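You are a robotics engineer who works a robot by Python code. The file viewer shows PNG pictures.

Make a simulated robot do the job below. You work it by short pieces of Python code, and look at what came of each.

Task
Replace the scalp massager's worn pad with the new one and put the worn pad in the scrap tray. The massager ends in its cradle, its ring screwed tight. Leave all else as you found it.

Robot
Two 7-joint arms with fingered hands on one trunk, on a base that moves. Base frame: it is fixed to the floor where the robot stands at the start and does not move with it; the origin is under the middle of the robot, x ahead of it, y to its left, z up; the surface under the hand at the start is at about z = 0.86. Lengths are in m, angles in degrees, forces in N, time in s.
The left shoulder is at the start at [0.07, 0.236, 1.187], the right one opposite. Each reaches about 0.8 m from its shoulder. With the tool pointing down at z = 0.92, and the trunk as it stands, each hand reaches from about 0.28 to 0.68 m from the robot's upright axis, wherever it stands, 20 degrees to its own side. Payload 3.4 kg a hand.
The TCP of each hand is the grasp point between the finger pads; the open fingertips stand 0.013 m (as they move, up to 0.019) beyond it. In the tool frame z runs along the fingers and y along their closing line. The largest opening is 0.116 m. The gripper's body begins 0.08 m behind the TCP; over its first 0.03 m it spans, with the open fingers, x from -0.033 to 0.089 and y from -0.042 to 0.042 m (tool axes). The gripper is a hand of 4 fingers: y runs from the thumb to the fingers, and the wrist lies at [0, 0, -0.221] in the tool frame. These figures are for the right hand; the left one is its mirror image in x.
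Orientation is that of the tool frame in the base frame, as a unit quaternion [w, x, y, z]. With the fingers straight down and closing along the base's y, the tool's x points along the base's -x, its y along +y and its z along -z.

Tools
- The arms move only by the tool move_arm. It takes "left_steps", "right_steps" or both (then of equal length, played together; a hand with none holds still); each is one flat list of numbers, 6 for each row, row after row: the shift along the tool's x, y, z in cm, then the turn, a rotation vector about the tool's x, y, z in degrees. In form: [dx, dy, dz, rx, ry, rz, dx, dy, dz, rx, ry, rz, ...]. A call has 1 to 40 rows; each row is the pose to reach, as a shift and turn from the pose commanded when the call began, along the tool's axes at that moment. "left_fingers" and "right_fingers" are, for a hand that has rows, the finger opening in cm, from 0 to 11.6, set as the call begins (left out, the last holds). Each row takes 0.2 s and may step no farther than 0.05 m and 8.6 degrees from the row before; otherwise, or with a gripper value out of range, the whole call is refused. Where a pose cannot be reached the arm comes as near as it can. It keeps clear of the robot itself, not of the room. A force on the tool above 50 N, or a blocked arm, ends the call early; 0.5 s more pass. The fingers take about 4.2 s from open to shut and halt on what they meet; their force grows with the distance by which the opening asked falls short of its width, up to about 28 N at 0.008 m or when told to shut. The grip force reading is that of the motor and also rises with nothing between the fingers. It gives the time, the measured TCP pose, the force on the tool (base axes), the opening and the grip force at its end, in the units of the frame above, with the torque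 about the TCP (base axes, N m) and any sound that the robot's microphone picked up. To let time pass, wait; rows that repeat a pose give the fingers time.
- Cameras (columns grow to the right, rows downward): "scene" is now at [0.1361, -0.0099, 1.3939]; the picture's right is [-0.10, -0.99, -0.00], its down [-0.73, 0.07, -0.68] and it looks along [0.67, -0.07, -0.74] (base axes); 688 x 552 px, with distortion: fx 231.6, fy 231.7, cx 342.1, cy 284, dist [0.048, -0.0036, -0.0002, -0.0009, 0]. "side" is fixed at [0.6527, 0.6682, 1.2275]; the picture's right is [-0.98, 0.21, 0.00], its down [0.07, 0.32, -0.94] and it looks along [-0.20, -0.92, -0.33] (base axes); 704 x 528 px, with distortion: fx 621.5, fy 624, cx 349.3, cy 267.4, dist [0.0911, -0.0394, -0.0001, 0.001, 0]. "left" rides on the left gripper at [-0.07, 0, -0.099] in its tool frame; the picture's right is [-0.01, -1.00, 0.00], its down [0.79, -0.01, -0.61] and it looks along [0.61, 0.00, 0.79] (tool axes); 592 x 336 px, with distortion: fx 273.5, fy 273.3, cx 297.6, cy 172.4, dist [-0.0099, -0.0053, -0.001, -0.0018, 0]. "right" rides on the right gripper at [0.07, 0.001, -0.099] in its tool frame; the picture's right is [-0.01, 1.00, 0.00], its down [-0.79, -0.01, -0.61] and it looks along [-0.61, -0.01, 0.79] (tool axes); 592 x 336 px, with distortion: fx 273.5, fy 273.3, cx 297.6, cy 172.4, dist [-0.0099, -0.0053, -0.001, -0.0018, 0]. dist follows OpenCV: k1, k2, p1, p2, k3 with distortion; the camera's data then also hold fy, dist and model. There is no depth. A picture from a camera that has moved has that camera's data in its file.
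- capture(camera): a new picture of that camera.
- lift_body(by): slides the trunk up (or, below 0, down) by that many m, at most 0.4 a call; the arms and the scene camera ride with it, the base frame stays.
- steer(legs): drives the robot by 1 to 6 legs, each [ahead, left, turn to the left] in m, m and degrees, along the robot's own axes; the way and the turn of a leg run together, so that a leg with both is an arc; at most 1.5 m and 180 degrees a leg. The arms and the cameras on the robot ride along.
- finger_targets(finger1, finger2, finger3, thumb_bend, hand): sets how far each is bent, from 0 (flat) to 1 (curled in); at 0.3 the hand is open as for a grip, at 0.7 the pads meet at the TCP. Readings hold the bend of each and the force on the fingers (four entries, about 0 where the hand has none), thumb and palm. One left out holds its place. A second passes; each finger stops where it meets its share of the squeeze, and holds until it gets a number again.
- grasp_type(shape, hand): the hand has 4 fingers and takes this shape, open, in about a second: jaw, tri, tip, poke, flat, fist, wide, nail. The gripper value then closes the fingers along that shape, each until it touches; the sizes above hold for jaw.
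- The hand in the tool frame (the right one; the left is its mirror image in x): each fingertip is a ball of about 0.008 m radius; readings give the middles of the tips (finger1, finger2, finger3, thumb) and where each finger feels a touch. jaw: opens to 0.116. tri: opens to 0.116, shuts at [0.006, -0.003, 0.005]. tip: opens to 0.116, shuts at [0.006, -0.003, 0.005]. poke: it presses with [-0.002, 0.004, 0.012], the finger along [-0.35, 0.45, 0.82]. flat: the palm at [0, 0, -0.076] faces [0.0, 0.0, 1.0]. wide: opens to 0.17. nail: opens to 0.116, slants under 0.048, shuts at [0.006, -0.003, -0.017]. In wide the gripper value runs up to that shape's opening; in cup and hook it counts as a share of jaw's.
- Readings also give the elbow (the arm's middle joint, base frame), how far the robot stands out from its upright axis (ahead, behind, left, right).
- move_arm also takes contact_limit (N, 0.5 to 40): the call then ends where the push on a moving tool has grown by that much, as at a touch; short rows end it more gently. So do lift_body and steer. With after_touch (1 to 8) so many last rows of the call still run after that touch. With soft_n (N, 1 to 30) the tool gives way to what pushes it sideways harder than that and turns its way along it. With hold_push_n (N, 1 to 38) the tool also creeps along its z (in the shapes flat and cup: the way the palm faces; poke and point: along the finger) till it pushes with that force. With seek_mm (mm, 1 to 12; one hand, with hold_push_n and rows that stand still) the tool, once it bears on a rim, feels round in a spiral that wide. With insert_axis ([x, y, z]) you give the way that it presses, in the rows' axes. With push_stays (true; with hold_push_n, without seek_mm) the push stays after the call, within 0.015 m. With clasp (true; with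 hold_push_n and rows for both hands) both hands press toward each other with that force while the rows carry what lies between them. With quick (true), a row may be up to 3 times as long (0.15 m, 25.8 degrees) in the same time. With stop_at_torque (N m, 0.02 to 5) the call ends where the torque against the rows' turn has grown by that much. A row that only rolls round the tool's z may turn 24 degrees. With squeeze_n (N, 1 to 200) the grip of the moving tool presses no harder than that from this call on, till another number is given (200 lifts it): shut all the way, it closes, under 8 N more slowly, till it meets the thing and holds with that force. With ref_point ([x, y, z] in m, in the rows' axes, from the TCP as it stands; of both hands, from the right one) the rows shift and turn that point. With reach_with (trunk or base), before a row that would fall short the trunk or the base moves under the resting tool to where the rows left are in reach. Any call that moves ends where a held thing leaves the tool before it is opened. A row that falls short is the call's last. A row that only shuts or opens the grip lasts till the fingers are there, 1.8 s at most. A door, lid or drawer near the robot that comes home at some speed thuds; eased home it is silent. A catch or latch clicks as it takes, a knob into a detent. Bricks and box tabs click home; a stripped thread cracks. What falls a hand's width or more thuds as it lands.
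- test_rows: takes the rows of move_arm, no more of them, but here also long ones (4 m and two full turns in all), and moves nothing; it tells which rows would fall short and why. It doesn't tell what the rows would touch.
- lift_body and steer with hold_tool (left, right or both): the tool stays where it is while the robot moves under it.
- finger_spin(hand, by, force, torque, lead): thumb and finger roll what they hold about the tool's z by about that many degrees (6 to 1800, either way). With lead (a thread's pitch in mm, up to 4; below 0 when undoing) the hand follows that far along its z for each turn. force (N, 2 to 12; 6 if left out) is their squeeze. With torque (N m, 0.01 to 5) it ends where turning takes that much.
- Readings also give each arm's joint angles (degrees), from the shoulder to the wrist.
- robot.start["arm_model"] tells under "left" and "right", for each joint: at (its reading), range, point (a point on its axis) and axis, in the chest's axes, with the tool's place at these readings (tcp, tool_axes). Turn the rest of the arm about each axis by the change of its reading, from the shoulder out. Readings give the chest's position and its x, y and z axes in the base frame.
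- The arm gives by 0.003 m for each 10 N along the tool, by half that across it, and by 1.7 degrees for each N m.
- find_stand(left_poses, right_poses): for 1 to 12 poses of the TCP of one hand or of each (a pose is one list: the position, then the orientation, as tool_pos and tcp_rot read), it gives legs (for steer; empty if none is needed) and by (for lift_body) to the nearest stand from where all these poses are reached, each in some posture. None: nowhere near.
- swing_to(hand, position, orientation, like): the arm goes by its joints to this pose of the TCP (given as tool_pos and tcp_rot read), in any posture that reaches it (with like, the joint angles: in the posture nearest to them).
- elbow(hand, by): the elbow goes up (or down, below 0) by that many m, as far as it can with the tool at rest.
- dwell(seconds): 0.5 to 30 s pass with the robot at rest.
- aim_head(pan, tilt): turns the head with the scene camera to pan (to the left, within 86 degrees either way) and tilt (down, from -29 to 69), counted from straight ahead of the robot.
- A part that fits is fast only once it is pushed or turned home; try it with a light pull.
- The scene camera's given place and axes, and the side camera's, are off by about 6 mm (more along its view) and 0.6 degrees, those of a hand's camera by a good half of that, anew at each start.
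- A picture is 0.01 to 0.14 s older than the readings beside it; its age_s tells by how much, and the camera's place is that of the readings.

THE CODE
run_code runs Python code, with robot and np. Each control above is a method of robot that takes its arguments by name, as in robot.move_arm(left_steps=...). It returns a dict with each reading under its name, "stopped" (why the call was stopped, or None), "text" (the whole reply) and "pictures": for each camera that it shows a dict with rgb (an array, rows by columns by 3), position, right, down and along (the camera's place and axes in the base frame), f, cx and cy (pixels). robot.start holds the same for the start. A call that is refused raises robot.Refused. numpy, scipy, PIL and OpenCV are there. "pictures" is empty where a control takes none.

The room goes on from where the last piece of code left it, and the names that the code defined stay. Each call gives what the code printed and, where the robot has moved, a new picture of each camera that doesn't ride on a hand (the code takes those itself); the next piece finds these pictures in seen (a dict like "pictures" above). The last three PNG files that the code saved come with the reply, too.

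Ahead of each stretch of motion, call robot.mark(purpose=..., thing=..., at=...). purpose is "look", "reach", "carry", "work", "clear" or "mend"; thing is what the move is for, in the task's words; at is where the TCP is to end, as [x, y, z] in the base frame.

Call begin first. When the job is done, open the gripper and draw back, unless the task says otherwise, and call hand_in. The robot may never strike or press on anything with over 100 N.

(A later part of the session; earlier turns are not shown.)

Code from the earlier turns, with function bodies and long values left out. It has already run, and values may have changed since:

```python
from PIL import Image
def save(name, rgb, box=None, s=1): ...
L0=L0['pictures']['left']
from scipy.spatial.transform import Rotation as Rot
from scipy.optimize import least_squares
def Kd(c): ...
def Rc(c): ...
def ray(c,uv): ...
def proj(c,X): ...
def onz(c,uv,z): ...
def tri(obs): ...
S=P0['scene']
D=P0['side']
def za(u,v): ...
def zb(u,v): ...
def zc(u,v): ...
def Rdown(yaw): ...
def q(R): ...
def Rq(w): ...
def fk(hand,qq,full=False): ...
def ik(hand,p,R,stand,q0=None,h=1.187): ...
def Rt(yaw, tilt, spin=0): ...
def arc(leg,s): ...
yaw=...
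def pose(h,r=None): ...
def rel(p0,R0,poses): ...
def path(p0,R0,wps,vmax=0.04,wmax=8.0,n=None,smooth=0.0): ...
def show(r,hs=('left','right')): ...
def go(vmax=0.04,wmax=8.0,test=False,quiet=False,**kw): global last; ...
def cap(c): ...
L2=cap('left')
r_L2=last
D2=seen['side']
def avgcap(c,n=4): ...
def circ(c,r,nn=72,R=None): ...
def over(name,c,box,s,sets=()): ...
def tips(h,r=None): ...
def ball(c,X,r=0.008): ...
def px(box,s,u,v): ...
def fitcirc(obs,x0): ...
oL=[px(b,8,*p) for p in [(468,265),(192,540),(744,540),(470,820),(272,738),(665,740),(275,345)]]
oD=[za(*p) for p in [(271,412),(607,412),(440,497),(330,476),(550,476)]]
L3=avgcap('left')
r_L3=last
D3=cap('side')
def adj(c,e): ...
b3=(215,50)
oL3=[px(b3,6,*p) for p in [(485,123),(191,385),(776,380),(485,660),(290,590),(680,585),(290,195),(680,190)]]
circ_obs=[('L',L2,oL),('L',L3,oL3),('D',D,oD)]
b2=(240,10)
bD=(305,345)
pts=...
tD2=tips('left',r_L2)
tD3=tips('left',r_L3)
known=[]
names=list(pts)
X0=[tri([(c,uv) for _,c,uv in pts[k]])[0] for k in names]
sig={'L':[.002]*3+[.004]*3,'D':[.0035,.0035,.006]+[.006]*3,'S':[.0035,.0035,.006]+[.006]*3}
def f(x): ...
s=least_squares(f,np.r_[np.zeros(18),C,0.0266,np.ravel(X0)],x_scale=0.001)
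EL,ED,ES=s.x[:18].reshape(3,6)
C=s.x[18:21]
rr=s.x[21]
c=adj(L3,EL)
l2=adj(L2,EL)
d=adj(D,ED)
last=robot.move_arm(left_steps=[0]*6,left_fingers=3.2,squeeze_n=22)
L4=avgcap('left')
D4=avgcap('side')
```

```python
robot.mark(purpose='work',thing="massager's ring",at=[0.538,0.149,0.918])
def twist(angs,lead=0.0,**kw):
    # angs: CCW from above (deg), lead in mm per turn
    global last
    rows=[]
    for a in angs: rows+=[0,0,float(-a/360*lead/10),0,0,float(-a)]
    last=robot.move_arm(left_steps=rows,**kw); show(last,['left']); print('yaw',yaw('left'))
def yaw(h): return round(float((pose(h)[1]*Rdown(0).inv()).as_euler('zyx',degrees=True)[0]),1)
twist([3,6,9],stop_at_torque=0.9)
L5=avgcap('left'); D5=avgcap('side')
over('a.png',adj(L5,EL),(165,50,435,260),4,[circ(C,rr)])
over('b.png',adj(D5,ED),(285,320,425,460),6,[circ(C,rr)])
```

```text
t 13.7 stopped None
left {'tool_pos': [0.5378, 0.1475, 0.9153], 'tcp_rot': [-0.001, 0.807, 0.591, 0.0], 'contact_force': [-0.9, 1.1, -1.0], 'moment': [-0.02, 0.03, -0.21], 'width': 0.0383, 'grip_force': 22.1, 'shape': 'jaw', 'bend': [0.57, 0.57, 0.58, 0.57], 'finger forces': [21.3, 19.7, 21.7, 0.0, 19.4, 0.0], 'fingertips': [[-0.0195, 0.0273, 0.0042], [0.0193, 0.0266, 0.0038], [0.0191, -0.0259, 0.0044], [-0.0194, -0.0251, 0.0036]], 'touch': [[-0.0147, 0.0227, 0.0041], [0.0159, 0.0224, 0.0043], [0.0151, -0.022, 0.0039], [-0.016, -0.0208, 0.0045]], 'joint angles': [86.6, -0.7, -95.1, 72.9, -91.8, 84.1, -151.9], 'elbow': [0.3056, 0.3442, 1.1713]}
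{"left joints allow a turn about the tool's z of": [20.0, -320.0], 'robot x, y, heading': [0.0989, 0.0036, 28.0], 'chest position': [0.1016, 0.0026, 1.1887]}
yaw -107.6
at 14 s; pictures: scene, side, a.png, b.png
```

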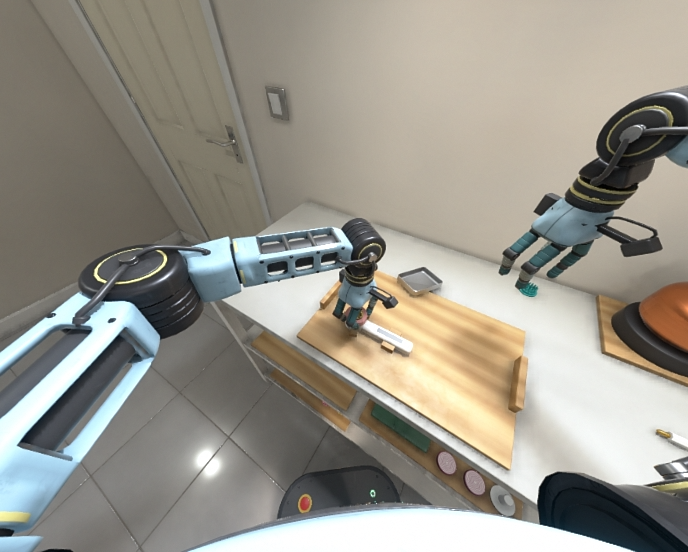

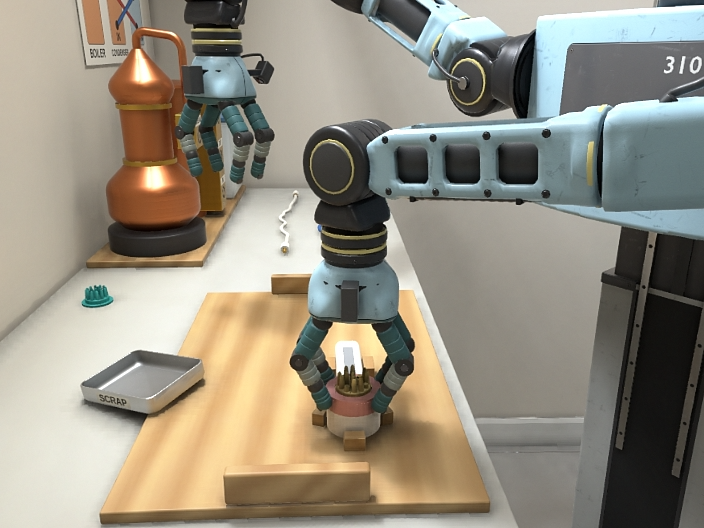

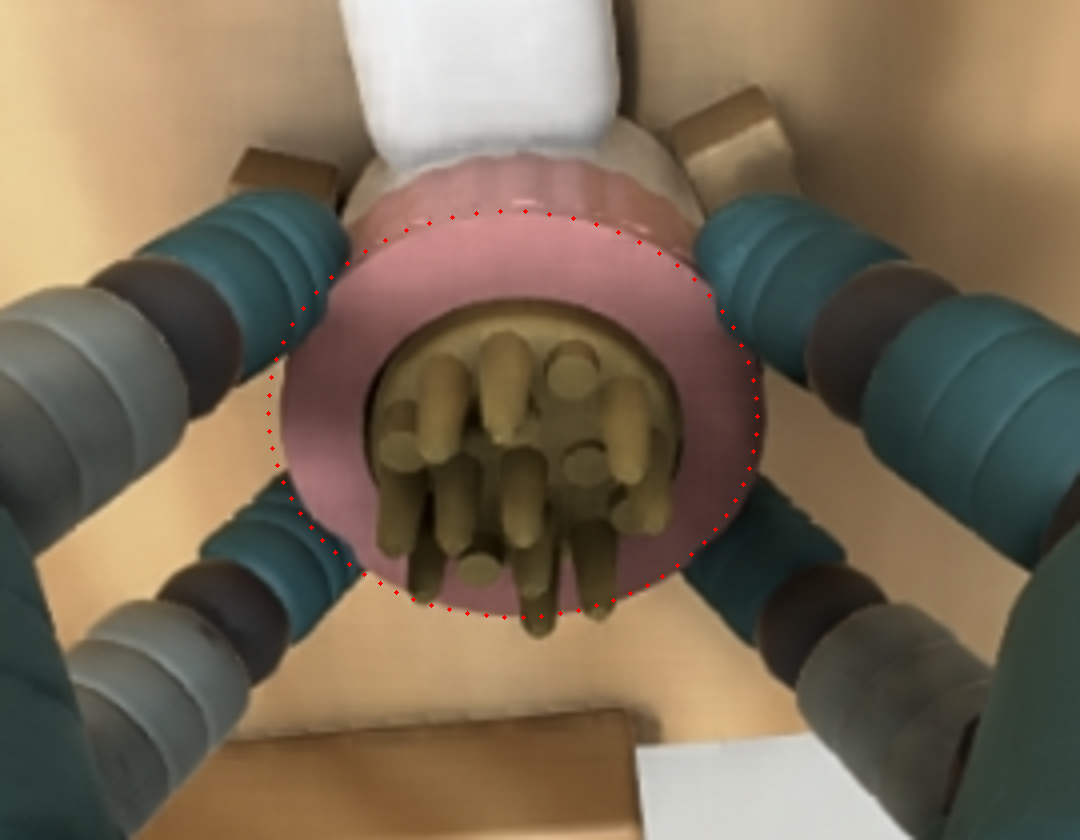

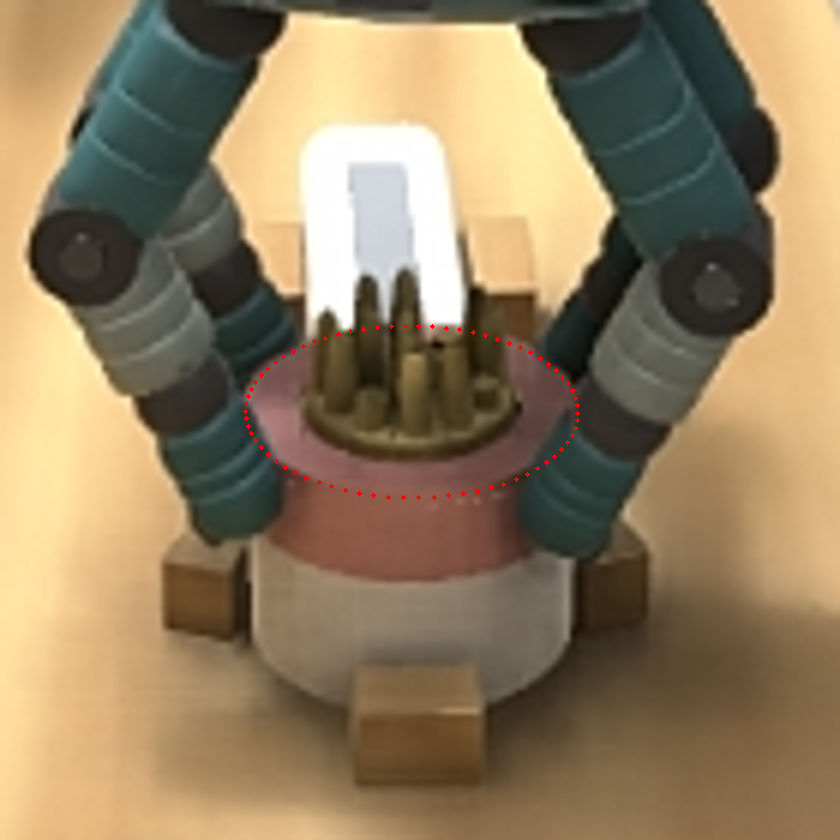

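```python
angs=list(np.cumsum([8,14]+[19]*14+[14,8]))
print(angs[-1])
try: twist(angs,lead=3.5,stop_at_torque=0.7)
except robot.Refused as e:
    print('refused',e); twist(np.linspace(0,310,38)[1:],lead=3.5,stop_at_torque=0.7)
L6=avgcap('left'); D6=avgcap('side')
over('a.png',adj(L6,EL),(165,50,435,260),4,[circ(C,rr)])
over('b.png',adj(D6,ED),(285,320,425,460),6,[circ(C,rr)])
```

```text
310
t 18.0 stopped None
left {'tool_pos': [0.5371, 0.1479, 0.9167], 'tcp_rot': [0.0, 0.981, 0.195, 0.001], 'contact_force': [-0.8, -0.2, -1.8], 'moment': [0.03, 0.06, -0.03], 'width': 0.0384, 'grip_force': 16.5, 'shape': 'jaw', 'bend': [0.57, 0.57, 0.58, 0.57], 'finger forces': [16.3, 15.5, 16.0, 0.0, 15.3, 0.0], 'fingertips': [[-0.0195, 0.0273, 0.0042], [0.0193, 0.0266, 0.0038], [0.0191, -0.0259, 0.0044], [-0.0194, -0.0251, 0.0036]], 'touch': [[-0.015, 0.0227, 0.0045], [0.0161, 0.0227, 0.0037], [0.015, -0.0234, 0.004], [-0.0161, -0.021, 0.0045]], 'joint angles': [84.2, -0.3, -91.6, 73.2, -95.3, 86.6, 158.2], 'elbow': [0.3005, 0.346, 1.158]}
{"left joints allow a turn about the tool's z of": [330.0, -10.0], 'robot x, y, heading': [0.0989, 0.0036, 28.0], 'chest position': [0.102, 0.0022, 1.1887]}
yaw -157.5
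at 18 s; pictures: scene, side, a.png, b.png
```

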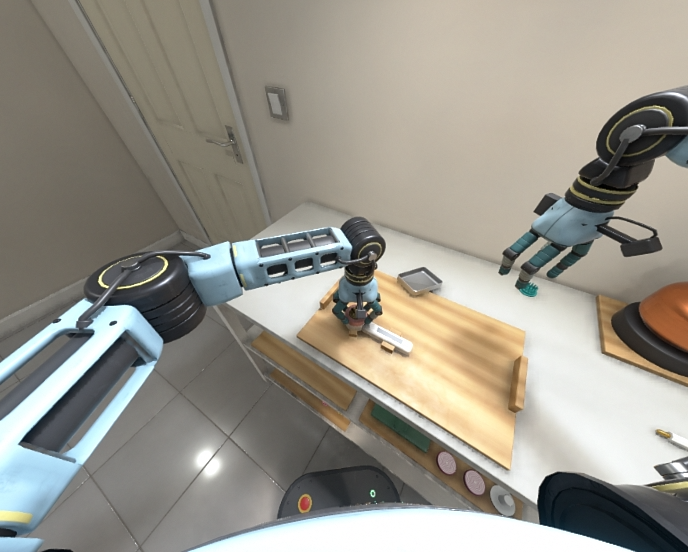

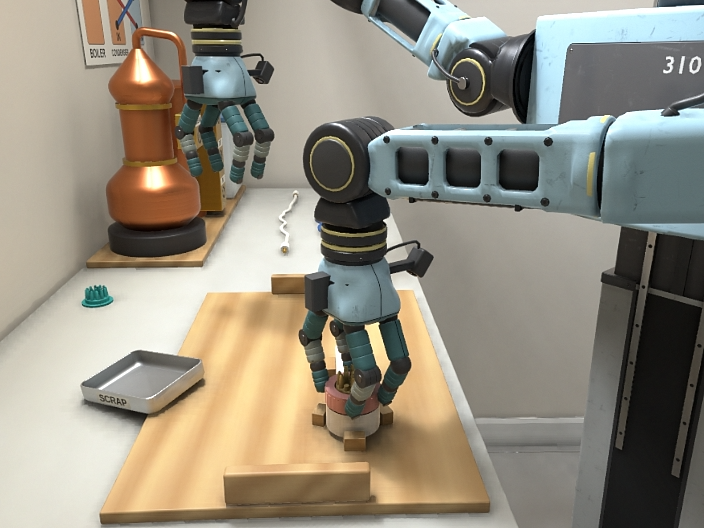

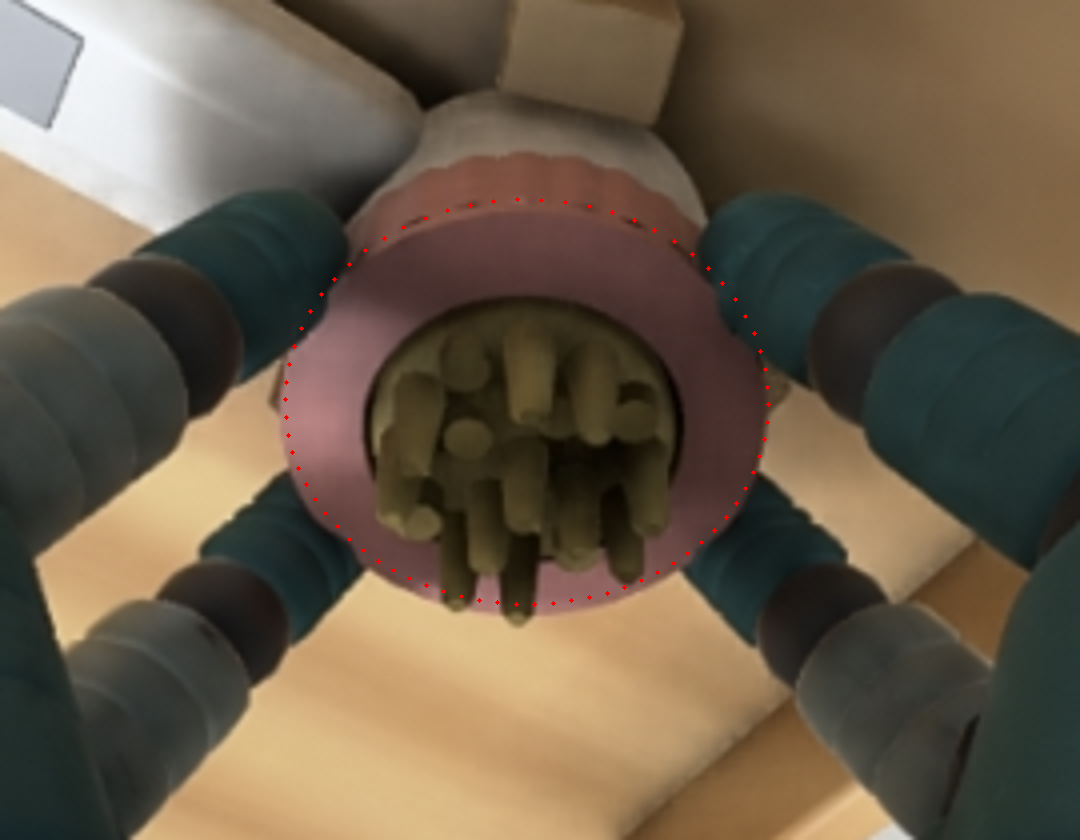

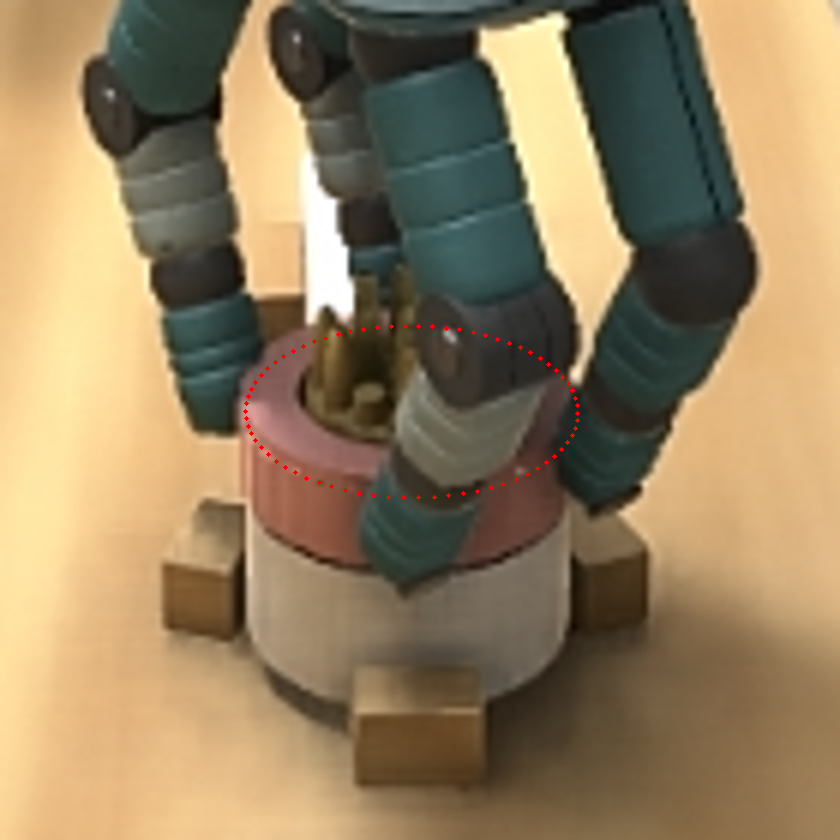

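```python
def grip(h,w,**kw):
    global last
    last=robot.move_arm(**{h+'_steps':[0]*6,h+'_fingers':w},**kw); show(last,[h])
def stroke(total):
    n=int(np.ceil((abs(total)-44)/22)); a=[8,14]+[(abs(total)-44)/n]*n+[14,8]
    return list(np.sign(total)*np.cumsum(a))
grip('left',5.2)
D7a=avgcap('side')
twist(stroke(-320),lead=1.2)
D7=avgcap('side')
grip('left',3.2,squeeze_n=18)
twist(stroke(160),lead=3.5,stop_at_torque=0.7)
L8=avgcap('left'); D8=avgcap('side')
def strip(name,ims,box,s):
    Image.fromarray(np.hstack([np.array(Image.fromarray(i['rgb']).crop(box).resize(((box[2]-box[0])*s,(box[3]-box[1])*s),Image.BICUBIC)) for i in ims])).save(name)
strip('a.png',[D3,D7,D8],(310,350,400,455),6)
over('b.png',adj(L8,EL),(165,50,435,260),3,[circ(C,rr)])
```

```text
t 19.0 stopped None
left {'tool_pos': [0.5381, 0.1483, 0.9186], 'tcp_rot': [0.001, 0.981, 0.195, 0.001], 'contact_force': [-0.8, -0.6, 0.0], 'mean force': [-0.1, 0.06, -0.75], 'moment': [-0.01, 0.02, 0.02], 'width': 0.0522, 'grip_force': 0.0, 'shape': 'jaw', 'bend': [0.52, 0.52, 0.52, 0.51], 'finger forces': [0.0, 0.1, 0.0, 0.0, 0.1, 0.0], 'fingertips': [[-0.0185, 0.034, 0.0054], [0.0187, 0.0343, 0.0053], [0.0195, -0.0335, 0.005], [-0.0183, -0.0337, 0.0035]], 'joint angles': [84.2, -0.3, -91.6, 73.2, -95.2, 86.6, 158.2], 'elbow': [0.2996, 0.3457, 1.1603]}
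{"left joints allow a turn about the tool's z of": [330.0, -10.0], 'robot x, y, heading': [0.099, 0.0036, 28.0], 'chest position': [0.1019, 0.0022, 1.1888]}
t 23.0 stopped None
left {'tool_pos': [0.5366, 0.1479, 0.9175], 'tcp_rot': [0.001, 0.853, 0.522, 0.001], 'contact_force': [0.7, 0.0, -0.6], 'moment': [0.0, -0.03, -0.01], 'width': 0.0521, 'grip_force': 0.1, 'shape': 'jaw', 'bend': [0.52, 0.52, 0.52, 0.51], 'finger forces': [0.0, 0.0, 0.0, 0.0, 0.0, 0.1], 'fingertips': [[-0.0185, 0.034, 0.0054], [0.0187, 0.0343, 0.0053], [0.0195, -0.0335, 0.005], [-0.0189, -0.0346, 0.0043]], 'joint angles': [87.3, -0.4, -95.3, 73.4, -91.3, 84.0, -161.2], 'elbow': [0.3012, 0.3463, 1.1734]}
{"left joints allow a turn about the tool's z of": [10.0, -330.0], 'robot x, y, heading': [0.0989, 0.0036, 28.0], 'chest position': [0.1019, 0.0022, 1.1887]}
yaw -117.1
t 24.2 stopped None
left {'tool_pos': [0.5374, 0.148, 0.9166], 'tcp_rot': [0.001, 0.853, 0.522, 0.001], 'contact_force': [0.0, -0.1, 0.1], 'mean force': [0.06, -0.21, -0.01], 'moment': [0.01, -0.02, -0.04], 'width': 0.0381, 'grip_force': 18.1, 'shape': 'jaw', 'bend': [0.57, 0.57, 0.57, 0.57], 'finger forces': [16.5, 16.4, 15.2, 0.0, 17.0, 0.1], 'fingertips': [[-0.0194, 0.0279, 0.0042], [0.0185, 0.0269, 0.004], [0.0195, -0.026, 0.004], [-0.0187, -0.0255, 0.0036]], 'touch': [[-0.0146, 0.0226, 0.0043], [0.0163, 0.023, 0.0041], [0.015, -0.0228, 0.0039], [-0.0158, -0.0205, 0.0037]], 'joint angles': [87.2, -0.5, -95.3, 73.3, -91.4, 83.9, -161.2], 'elbow': [0.3012, 0.3463, 1.1734]}
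{"left joints allow a turn about the tool's z of": [10.0, -330.0], 'robot x, y, heading': [0.0989, 0.0036, 28.0], 'chest position': [0.102, 0.0022, 1.1887]}
t 26.8 stopped None
left {'tool_pos': [0.5373, 0.147, 0.9184], 'tcp_rot': [-0.001, -0.365, 0.931, 0.0], 'contact_force': [2.9, 1.2, -0.8], 'moment': [-0.01, -0.02, -0.02], 'width': 0.0381, 'grip_force': 18.0, 'shape': 'jaw', 'bend': [0.57, 0.57, 0.58, 0.57], 'finger forces': [17.6, 16.6, 16.7, 0.0, 19.1, 0.1], 'fingertips': [[-0.0194, 0.0279, 0.0042], [0.0185, 0.0269, 0.004], [0.0195, -0.026, 0.004], [-0.0187, -0.0255, 0.0036]], 'touch': [[-0.0156, 0.0232, 0.0039], [0.0157, 0.023, 0.0038], [0.0156, -0.0232, 0.0041], [-0.0162, -0.0214, 0.0043]], 'joint angles': [86.5, -0.5, -94.3, 73.1, -92.1, 84.9, -1.3], 'elbow': [0.3001, 0.347, 1.1694]}
{"left joints allow a turn about the tool's z of": [170.0, -170.0], 'robot x, y, heading': [0.099, 0.0036, 28.0], 'chest position': [0.1019, 0.0017, 1.1885]}
yaw 42.8
at 27 s; pictures: scene, side, a.png, b.png
```

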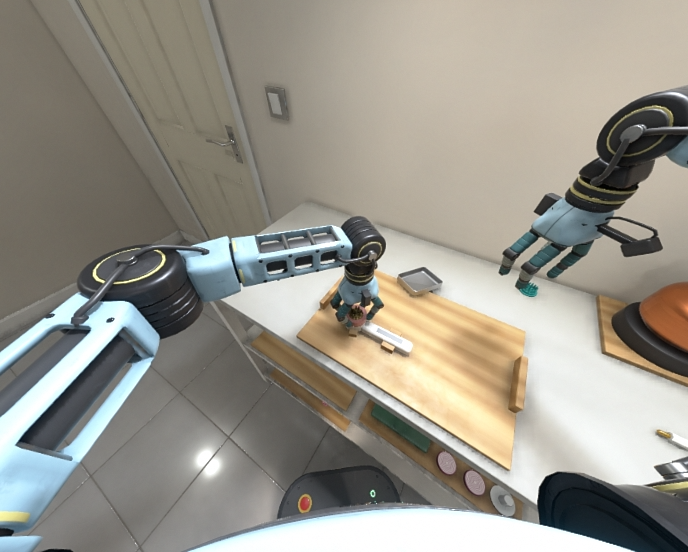

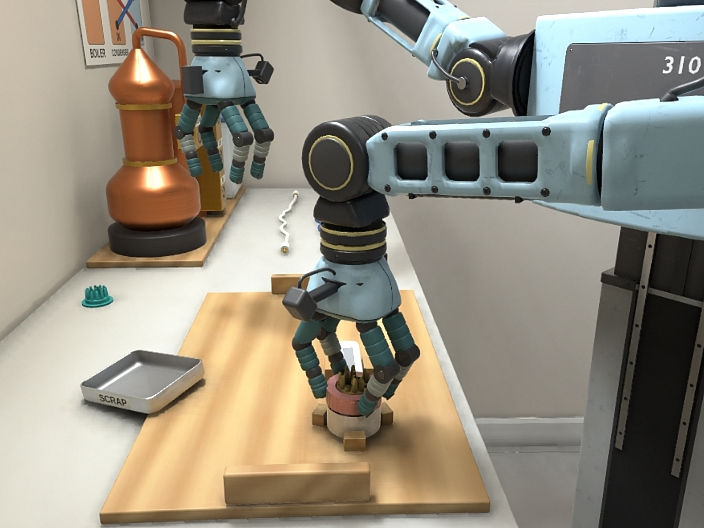

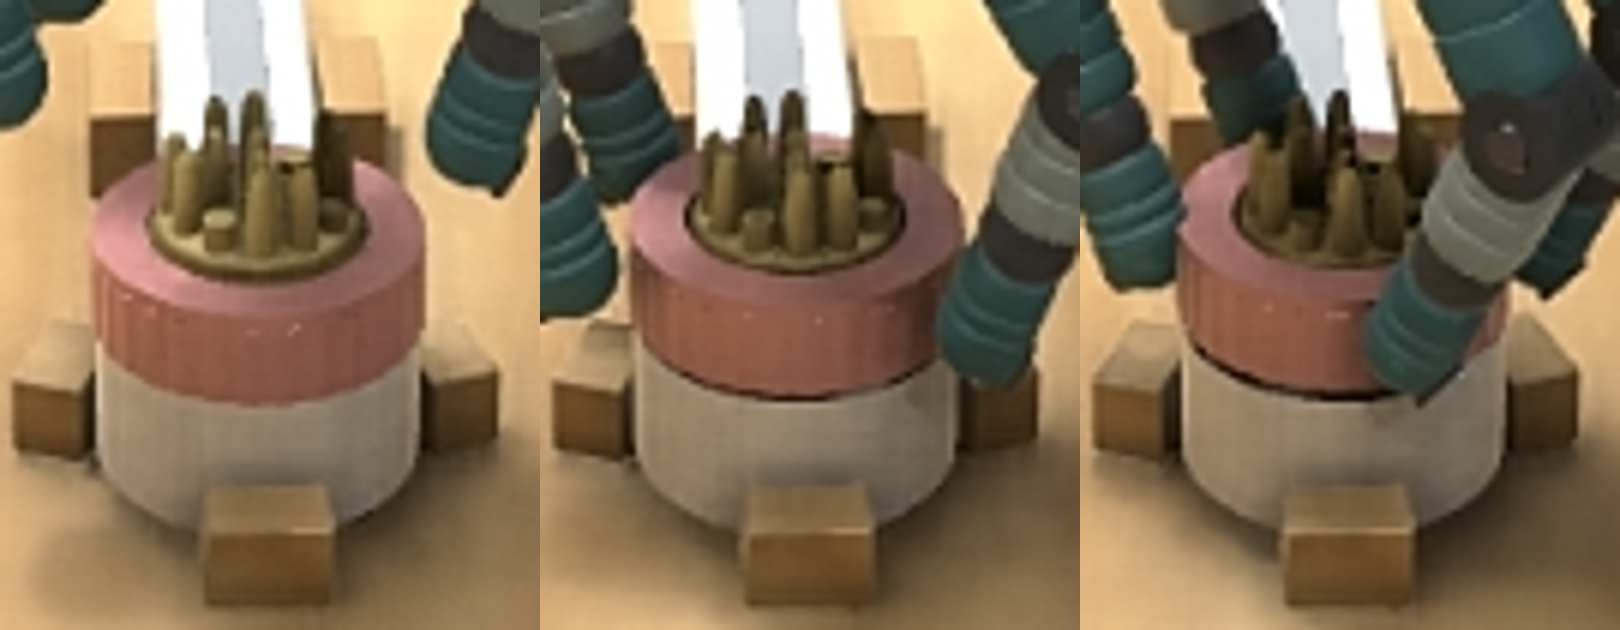

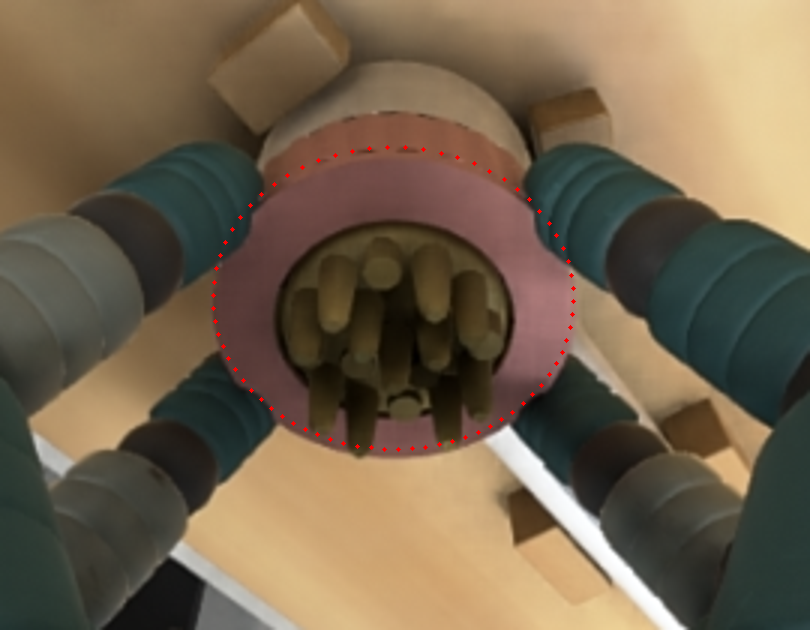

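```python
twist(stroke(160),lead=5.5,stop_at_torque=0.7)
L9=avgcap('left'); D9=avgcap('side')
strip('a.png',[D7,D8,D9],(310,330,400,455),6)
over('b.png',adj(L9,EL),(165,50,435,260),3,[circ(C,rr)])
```

```text
t 29.4 stopped None
left {'tool_pos': [0.5364, 0.1487, 0.9206], 'tcp_rot': [0.002, 0.981, 0.196, 0.002], 'contact_force': [-0.4, 1.0, -2.7], 'moment': [0.05, -0.01, -0.06], 'width': 0.0383, 'grip_force': 15.8, 'shape': 'jaw', 'bend': [0.57, 0.57, 0.57, 0.57], 'finger forces': [13.3, 13.1, 13.7, 0.1, 13.9, 0.0], 'fingertips': [[-0.0194, 0.0279, 0.0042], [0.0185, 0.0269, 0.004], [0.0186, -0.0272, 0.0033], [-0.0187, -0.0255, 0.0036]], 'touch': [[-0.015, 0.0228, 0.0037], [0.0156, 0.0229, 0.0038], [0.0151, -0.0233, 0.0037], [-0.0161, -0.0213, 0.0042]], 'joint angles': [84.5, 0.0, -91.2, 73.8, -95.2, 86.9, 158.7], 'elbow': [0.3015, 0.3478, 1.1577]}
{"left joints allow a turn about the tool's z of": [330.0, -10.0], 'robot x, y, heading': [0.099, 0.0036, 28.0], 'chest position': [0.1006, 0.0018, 1.1867]}
yaw -157.4
at 30 s; pictures: scene, side, a.png, b.png
```

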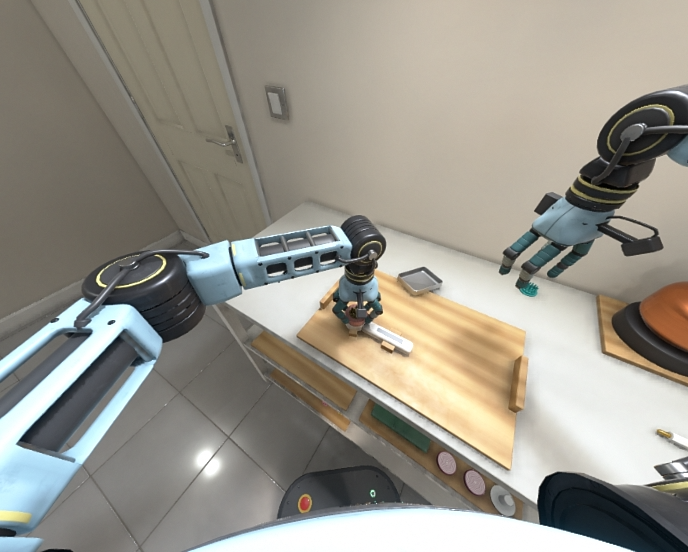

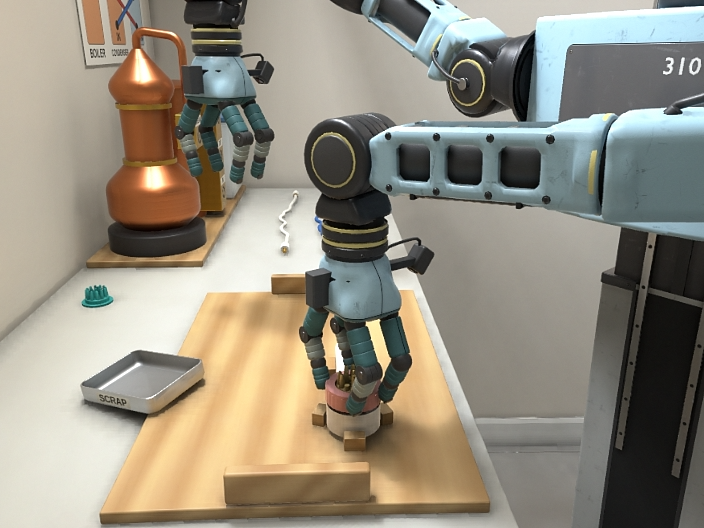

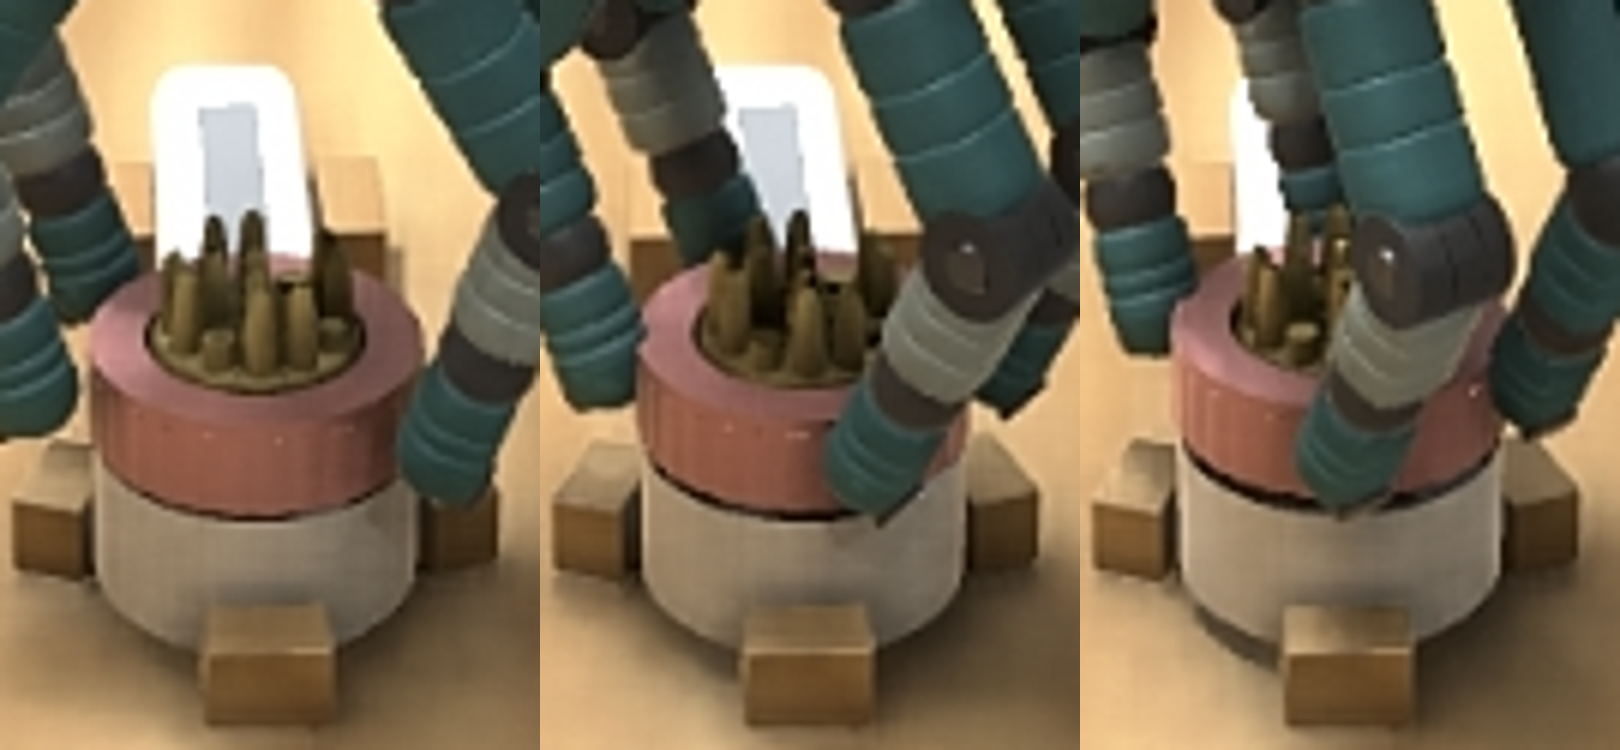

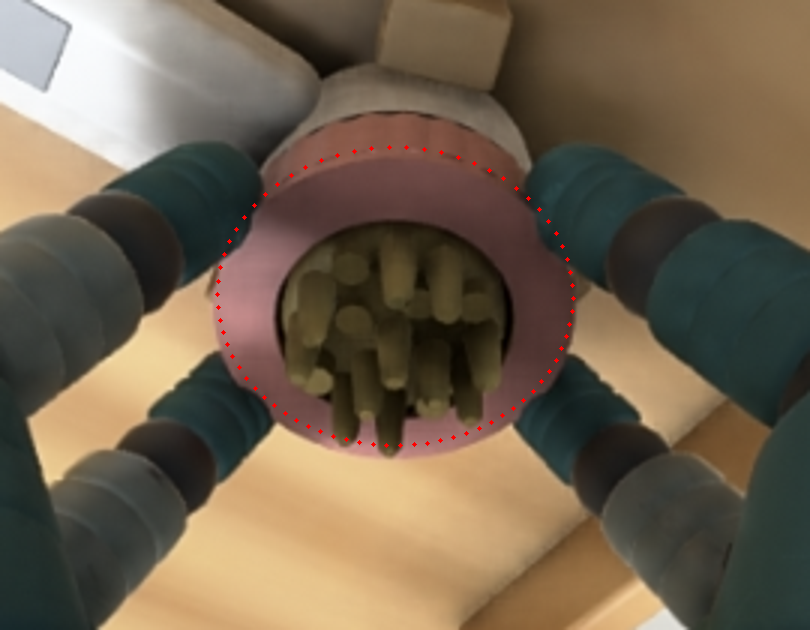

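```python
last=robot.move_arm(left_steps=[0,0,0.15,0,0,0]*2,left_fingers=5.2); show(last,['left'])
twist(stroke(-320),lead=1.0)
D10=avgcap('side')
grip('left',3.2,squeeze_n=18); r_grip3=last
twist(stroke(320),lead=4.2,stop_at_torque=0.7)
L11=avgcap('left'); D11=avgcap('side')
strip('a.png',[D9,D10,D11],(310,330,400,455),6)
over('b.png',adj(L11,EL),(165,50,435,260),3,[circ(C,rr)])
```

```text
t 30.6 stopped None
left {'tool_pos': [0.5379, 0.1474, 0.9195], 'tcp_rot': [0.001, 0.981, 0.196, 0.001], 'contact_force': [-0.2, 0.0, -0.5], 'moment': [-0.01, 0.02, -0.01], 'width': 0.0523, 'grip_force': 0.0, 'shape': 'jaw', 'bend': [0.52, 0.52, 0.52, 0.51], 'finger forces': [0.0, 0.0, 0.1, 0.0, 0.1, 0.0], 'fingertips': [[-0.0188, 0.0345, 0.0036], [0.0194, 0.0337, 0.0037], [0.0195, -0.0346, 0.0044], [-0.0181, -0.0341, 0.0041]], 'joint angles': [84.4, -0.1, -91.3, 73.7, -95.2, 86.9, 158.6], 'elbow': [0.3015, 0.3478, 1.1577]}
{"left joints allow a turn about the tool's z of": [330.0, -10.0], 'robot x, y, heading': [0.0989, 0.0036, 28.0], 'chest position': [0.1005, 0.0016, 1.1867]}
t 34.5 stopped None
left {'tool_pos': [0.5374, 0.1483, 0.9186], 'tcp_rot': [0.002, 0.853, 0.522, 0.002], 'contact_force': [-0.2, 0.4, -0.2], 'moment': [0.0, 0.0, 0.04], 'width': 0.0523, 'grip_force': 0.1, 'shape': 'jaw', 'bend': [0.52, 0.52, 0.52, 0.51], 'finger forces': [0.0, 0.0, 0.0, 0.0, 0.1, 0.1], 'fingertips': [[-0.0188, 0.0345, 0.0036], [0.0194, 0.0337, 0.0037], [0.0195, -0.0346, 0.0044], [-0.0181, -0.0341, 0.0041]], 'joint angles': [87.3, -0.4, -94.9, 73.3, -91.3, 84.2, -161.4], 'elbow': [0.3024, 0.3437, 1.1708]}
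{"left joints allow a turn about the tool's z of": [10.0, -330.0], 'robot x, y, heading': [0.0989, 0.0036, 28.0], 'chest position': [0.1005, 0.0016, 1.1867]}
yaw -117.1
t 35.6 stopped None
left {'tool_pos': [0.5376, 0.1485, 0.9181], 'tcp_rot': [0.001, 0.853, 0.522, 0.001], 'contact_force': [0.3, 0.5, -0.7], 'mean force': [0.1, 0.04, 0.04], 'moment': [-0.04, -0.01, -0.01], 'width': 0.0392, 'grip_force': 17.7, 'shape': 'jaw', 'bend': [0.57, 0.58, 0.58, 0.56], 'finger forces': [16.7, 15.5, 15.4, 0.0, 15.6, 0.0], 'fingertips': [[-0.019, 0.027, 0.0043], [0.0189, 0.0243, 0.0043], [0.0192, -0.0253, 0.0039], [-0.0179, -0.0269, 0.0044]], 'touch': [[-0.0155, 0.0232, 0.0037], [0.0166, 0.0206, 0.0034], [0.0146, -0.0218, 0.0045], [-0.0156, -0.0232, 0.0049]], 'joint angles': [87.3, -0.4, -95.0, 73.3, -91.4, 84.2, -161.3], 'elbow': [0.3024, 0.3437, 1.1708]}
{"left joints allow a turn about the tool's z of": [10.0, -330.0], 'robot x, y, heading': [0.099, 0.0036, 28.0], 'chest position': [0.1008, 0.0017, 1.1867]}
t 39.6 stopped None
left {'tool_pos': [0.538, 0.1497, 0.9214], 'tcp_rot': [0.0, 0.98, 0.199, 0.003], 'contact_force': [2.2, 2.2, -1.5], 'moment': [0.0, -0.05, -0.07], 'width': 0.0392, 'grip_force': 18.5, 'shape': 'jaw', 'bend': [0.57, 0.58, 0.58, 0.56], 'finger forces': [16.8, 16.4, 17.0, 0.0, 15.8, 0.0], 'fingertips': [[-0.019, 0.027, 0.0043], [0.0189, 0.0243, 0.0043], [0.0192, -0.0253, 0.0039], [-0.0179, -0.0269, 0.0044]], 'touch': [[-0.0163, 0.0226, 0.0047], [0.0163, 0.0217, 0.0048], [0.0149, -0.0216, 0.0047], [-0.0162, -0.0235, 0.004]], 'joint angles': [85.5, -0.2, -92.1, 73.6, -94.1, 86.5, 158.8], 'elbow': [0.3025, 0.3443, 1.1626]}
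{"left joints allow a turn about the tool's z of": [330.0, -10.0], 'robot x, y, heading': [0.099, 0.0036, 28.0], 'chest position': [0.1013, 0.0028, 1.1869]}
yaw -157.0
at 40 s; pictures: scene, side, a.png, b.png
```

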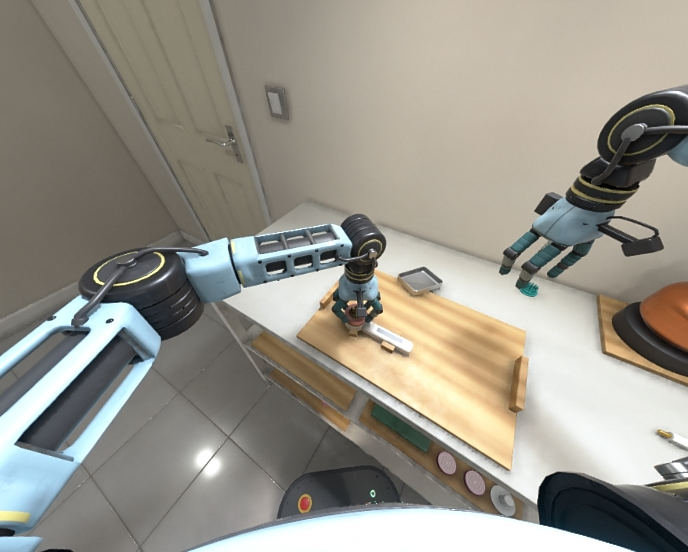

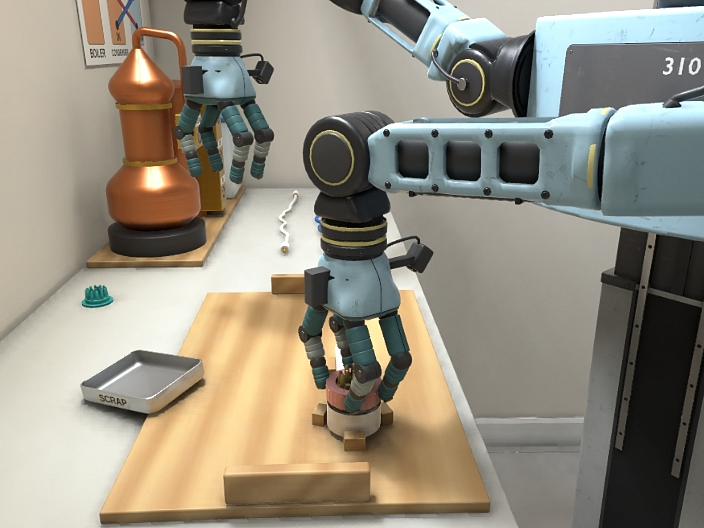

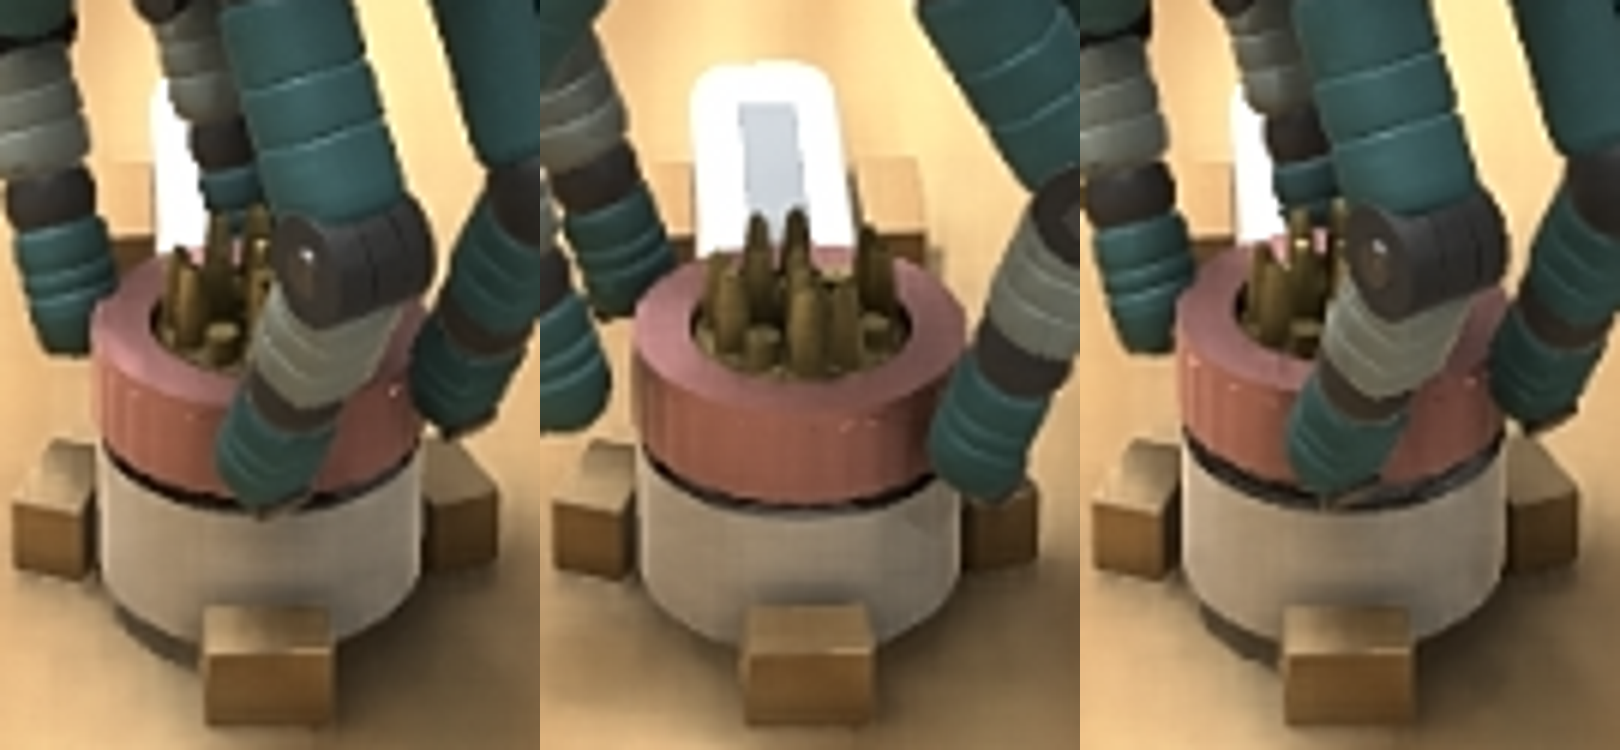

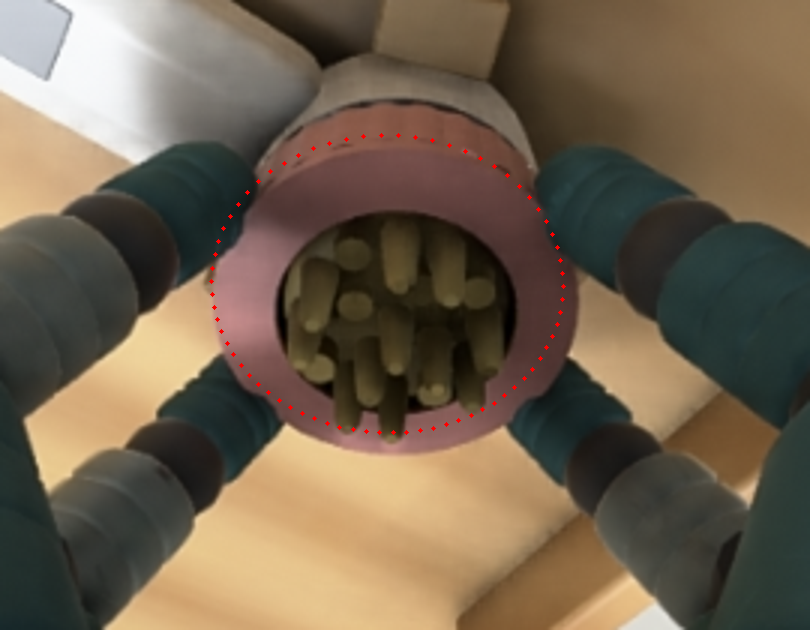

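```python
last=robot.move_arm(left_steps=[0,0,0.15,0,0,0]*2,left_fingers=5.2); show(last,['left'])
twist(stroke(-320),lead=0.3)
D12=avgcap('side')
grip('left',3.2,squeeze_n=18); r_grip4=last
twist(stroke(320),lead=4.2,stop_at_torque=0.7)
L13=avgcap('left'); D13=avgcap('side')
strip('a.png',[D11,D12,D13],(310,330,400,455),6)
over('b.png',adj(L13,EL),(165,50,435,260),3,[circ(C,rr)])
```

```text
t 40.5 stopped None
left {'tool_pos': [0.5378, 0.148, 0.9213], 'tcp_rot': [0.0, 0.98, 0.197, 0.001], 'contact_force': [-0.5, 0.2, -0.3], 'moment': [0.02, 0.02, 0.02], 'width': 0.0526, 'grip_force': 0.0, 'shape': 'jaw', 'bend': [0.52, 0.52, 0.52, 0.51], 'finger forces': [0.1, 0.0, 0.1, 0.0, 0.1, 0.0], 'fingertips': [[-0.02, 0.0341, 0.0039], [0.019, 0.0341, 0.0038], [0.019, -0.0341, 0.004], [-0.0196, -0.0344, 0.0039]], 'joint angles': [85.4, -0.2, -92.1, 73.5, -94.1, 86.5, 158.5], 'elbow': [0.3018, 0.3457, 1.1658]}
{"left joints allow a turn about the tool's z of": [330.0, -10.0], 'robot x, y, heading': [0.0989, 0.0035, 28.0], 'chest position': [0.0998, 0.001, 1.1863]}
t 44.6 stopped None
left {'tool_pos': [0.5368, 0.1469, 0.9203], 'tcp_rot': [0.001, 0.853, 0.522, 0.001], 'contact_force': [-0.4, -0.1, 0.5], 'moment': [0.0, -0.01, 0.0], 'width': 0.0525, 'grip_force': 0.1, 'shape': 'jaw', 'bend': [0.52, 0.52, 0.52, 0.52], 'finger forces': [0.0, 0.1, 0.0, 0.1, 0.0, 0.0], 'fingertips': [[-0.02, 0.0341, 0.0039], [0.019, 0.0341, 0.0038], [0.019, -0.0341, 0.004], [-0.0187, -0.0339, 0.005]], 'joint angles': [87.6, -0.4, -95.0, 73.5, -91.0, 84.3, -161.2], 'elbow': [0.3049, 0.3461, 1.1724]}
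{"left joints allow a turn about the tool's z of": [10.0, -330.0], 'robot x, y, heading': [0.0989, 0.0036, 28.0], 'chest position': [0.1001, 0.0011, 1.1862]}
yaw -117.1
t 45.6 stopped None
left {'tool_pos': [0.5372, 0.147, 0.9205], 'tcp_rot': [0.001, 0.853, 0.522, 0.001], 'contact_force': [-0.1, -0.1, 0.0], 'mean force': [0.38, -0.05, 0.21], 'moment': [0.01, -0.04, -0.05], 'width': 0.0382, 'grip_force': 17.7, 'shape': 'jaw', 'bend': [0.57, 0.58, 0.57, 0.57], 'finger forces': [16.3, 15.9, 15.4, 0.0, 14.5, 0.0], 'fingertips': [[-0.0188, 0.0255, 0.0043], [0.0188, 0.0259, 0.0041], [0.0187, -0.0278, 0.0034], [-0.0204, -0.0258, 0.0035]], 'touch': [[-0.0153, 0.0226, 0.0046], [0.0165, 0.0218, 0.0045], [0.0156, -0.0229, 0.0039], [-0.0164, -0.0223, 0.0042]], 'joint angles': [87.6, -0.4, -95.0, 73.4, -91.0, 84.4, -161.2], 'elbow': [0.3049, 0.3461, 1.1724]}
{"left joints allow a turn about the tool's z of": [10.0, -330.0], 'robot x, y, heading': [0.099, 0.0036, 28.0], 'chest position': [0.1003, 0.0011, 1.1862]}
t 49.6 stopped None
left {'tool_pos': [0.5372, 0.1467, 0.9238], 'tcp_rot': [0.0, 0.981, 0.196, 0.001], 'contact_force': [-1.2, 0.0, -0.5], 'moment': [-0.01, 0.02, 0.0], 'width': 0.0382, 'grip_force': 18.0, 'shape': 'jaw', 'bend': [0.58, 0.58, 0.57, 0.57], 'finger forces': [16.8, 16.5, 15.8, 0.0, 15.8, 0.0], 'fingertips': [[-0.0188, 0.0255, 0.0043], [0.0188, 0.0259, 0.0041], [0.0187, -0.0278, 0.0034], [-0.0204, -0.0258, 0.0035]], 'touch': [[-0.0149, 0.0233, 0.0037], [0.0159, 0.0221, 0.0039], [0.015, -0.0227, 0.0047], [-0.0173, -0.0212, 0.0043]], 'joint angles': [86.4, -0.4, -92.9, 73.3, -92.9, 86.2, 158.4], 'elbow': [0.3019, 0.3452, 1.1701]}
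{"left joints allow a turn about the tool's z of": [330.0, -10.0], 'robot x, y, heading': [0.0989, 0.0036, 28.0], 'chest position': [0.1001, 0.0011, 1.1862]}
yaw -157.4
at 50 s; pictures: scene, side, a.png, b.png
```

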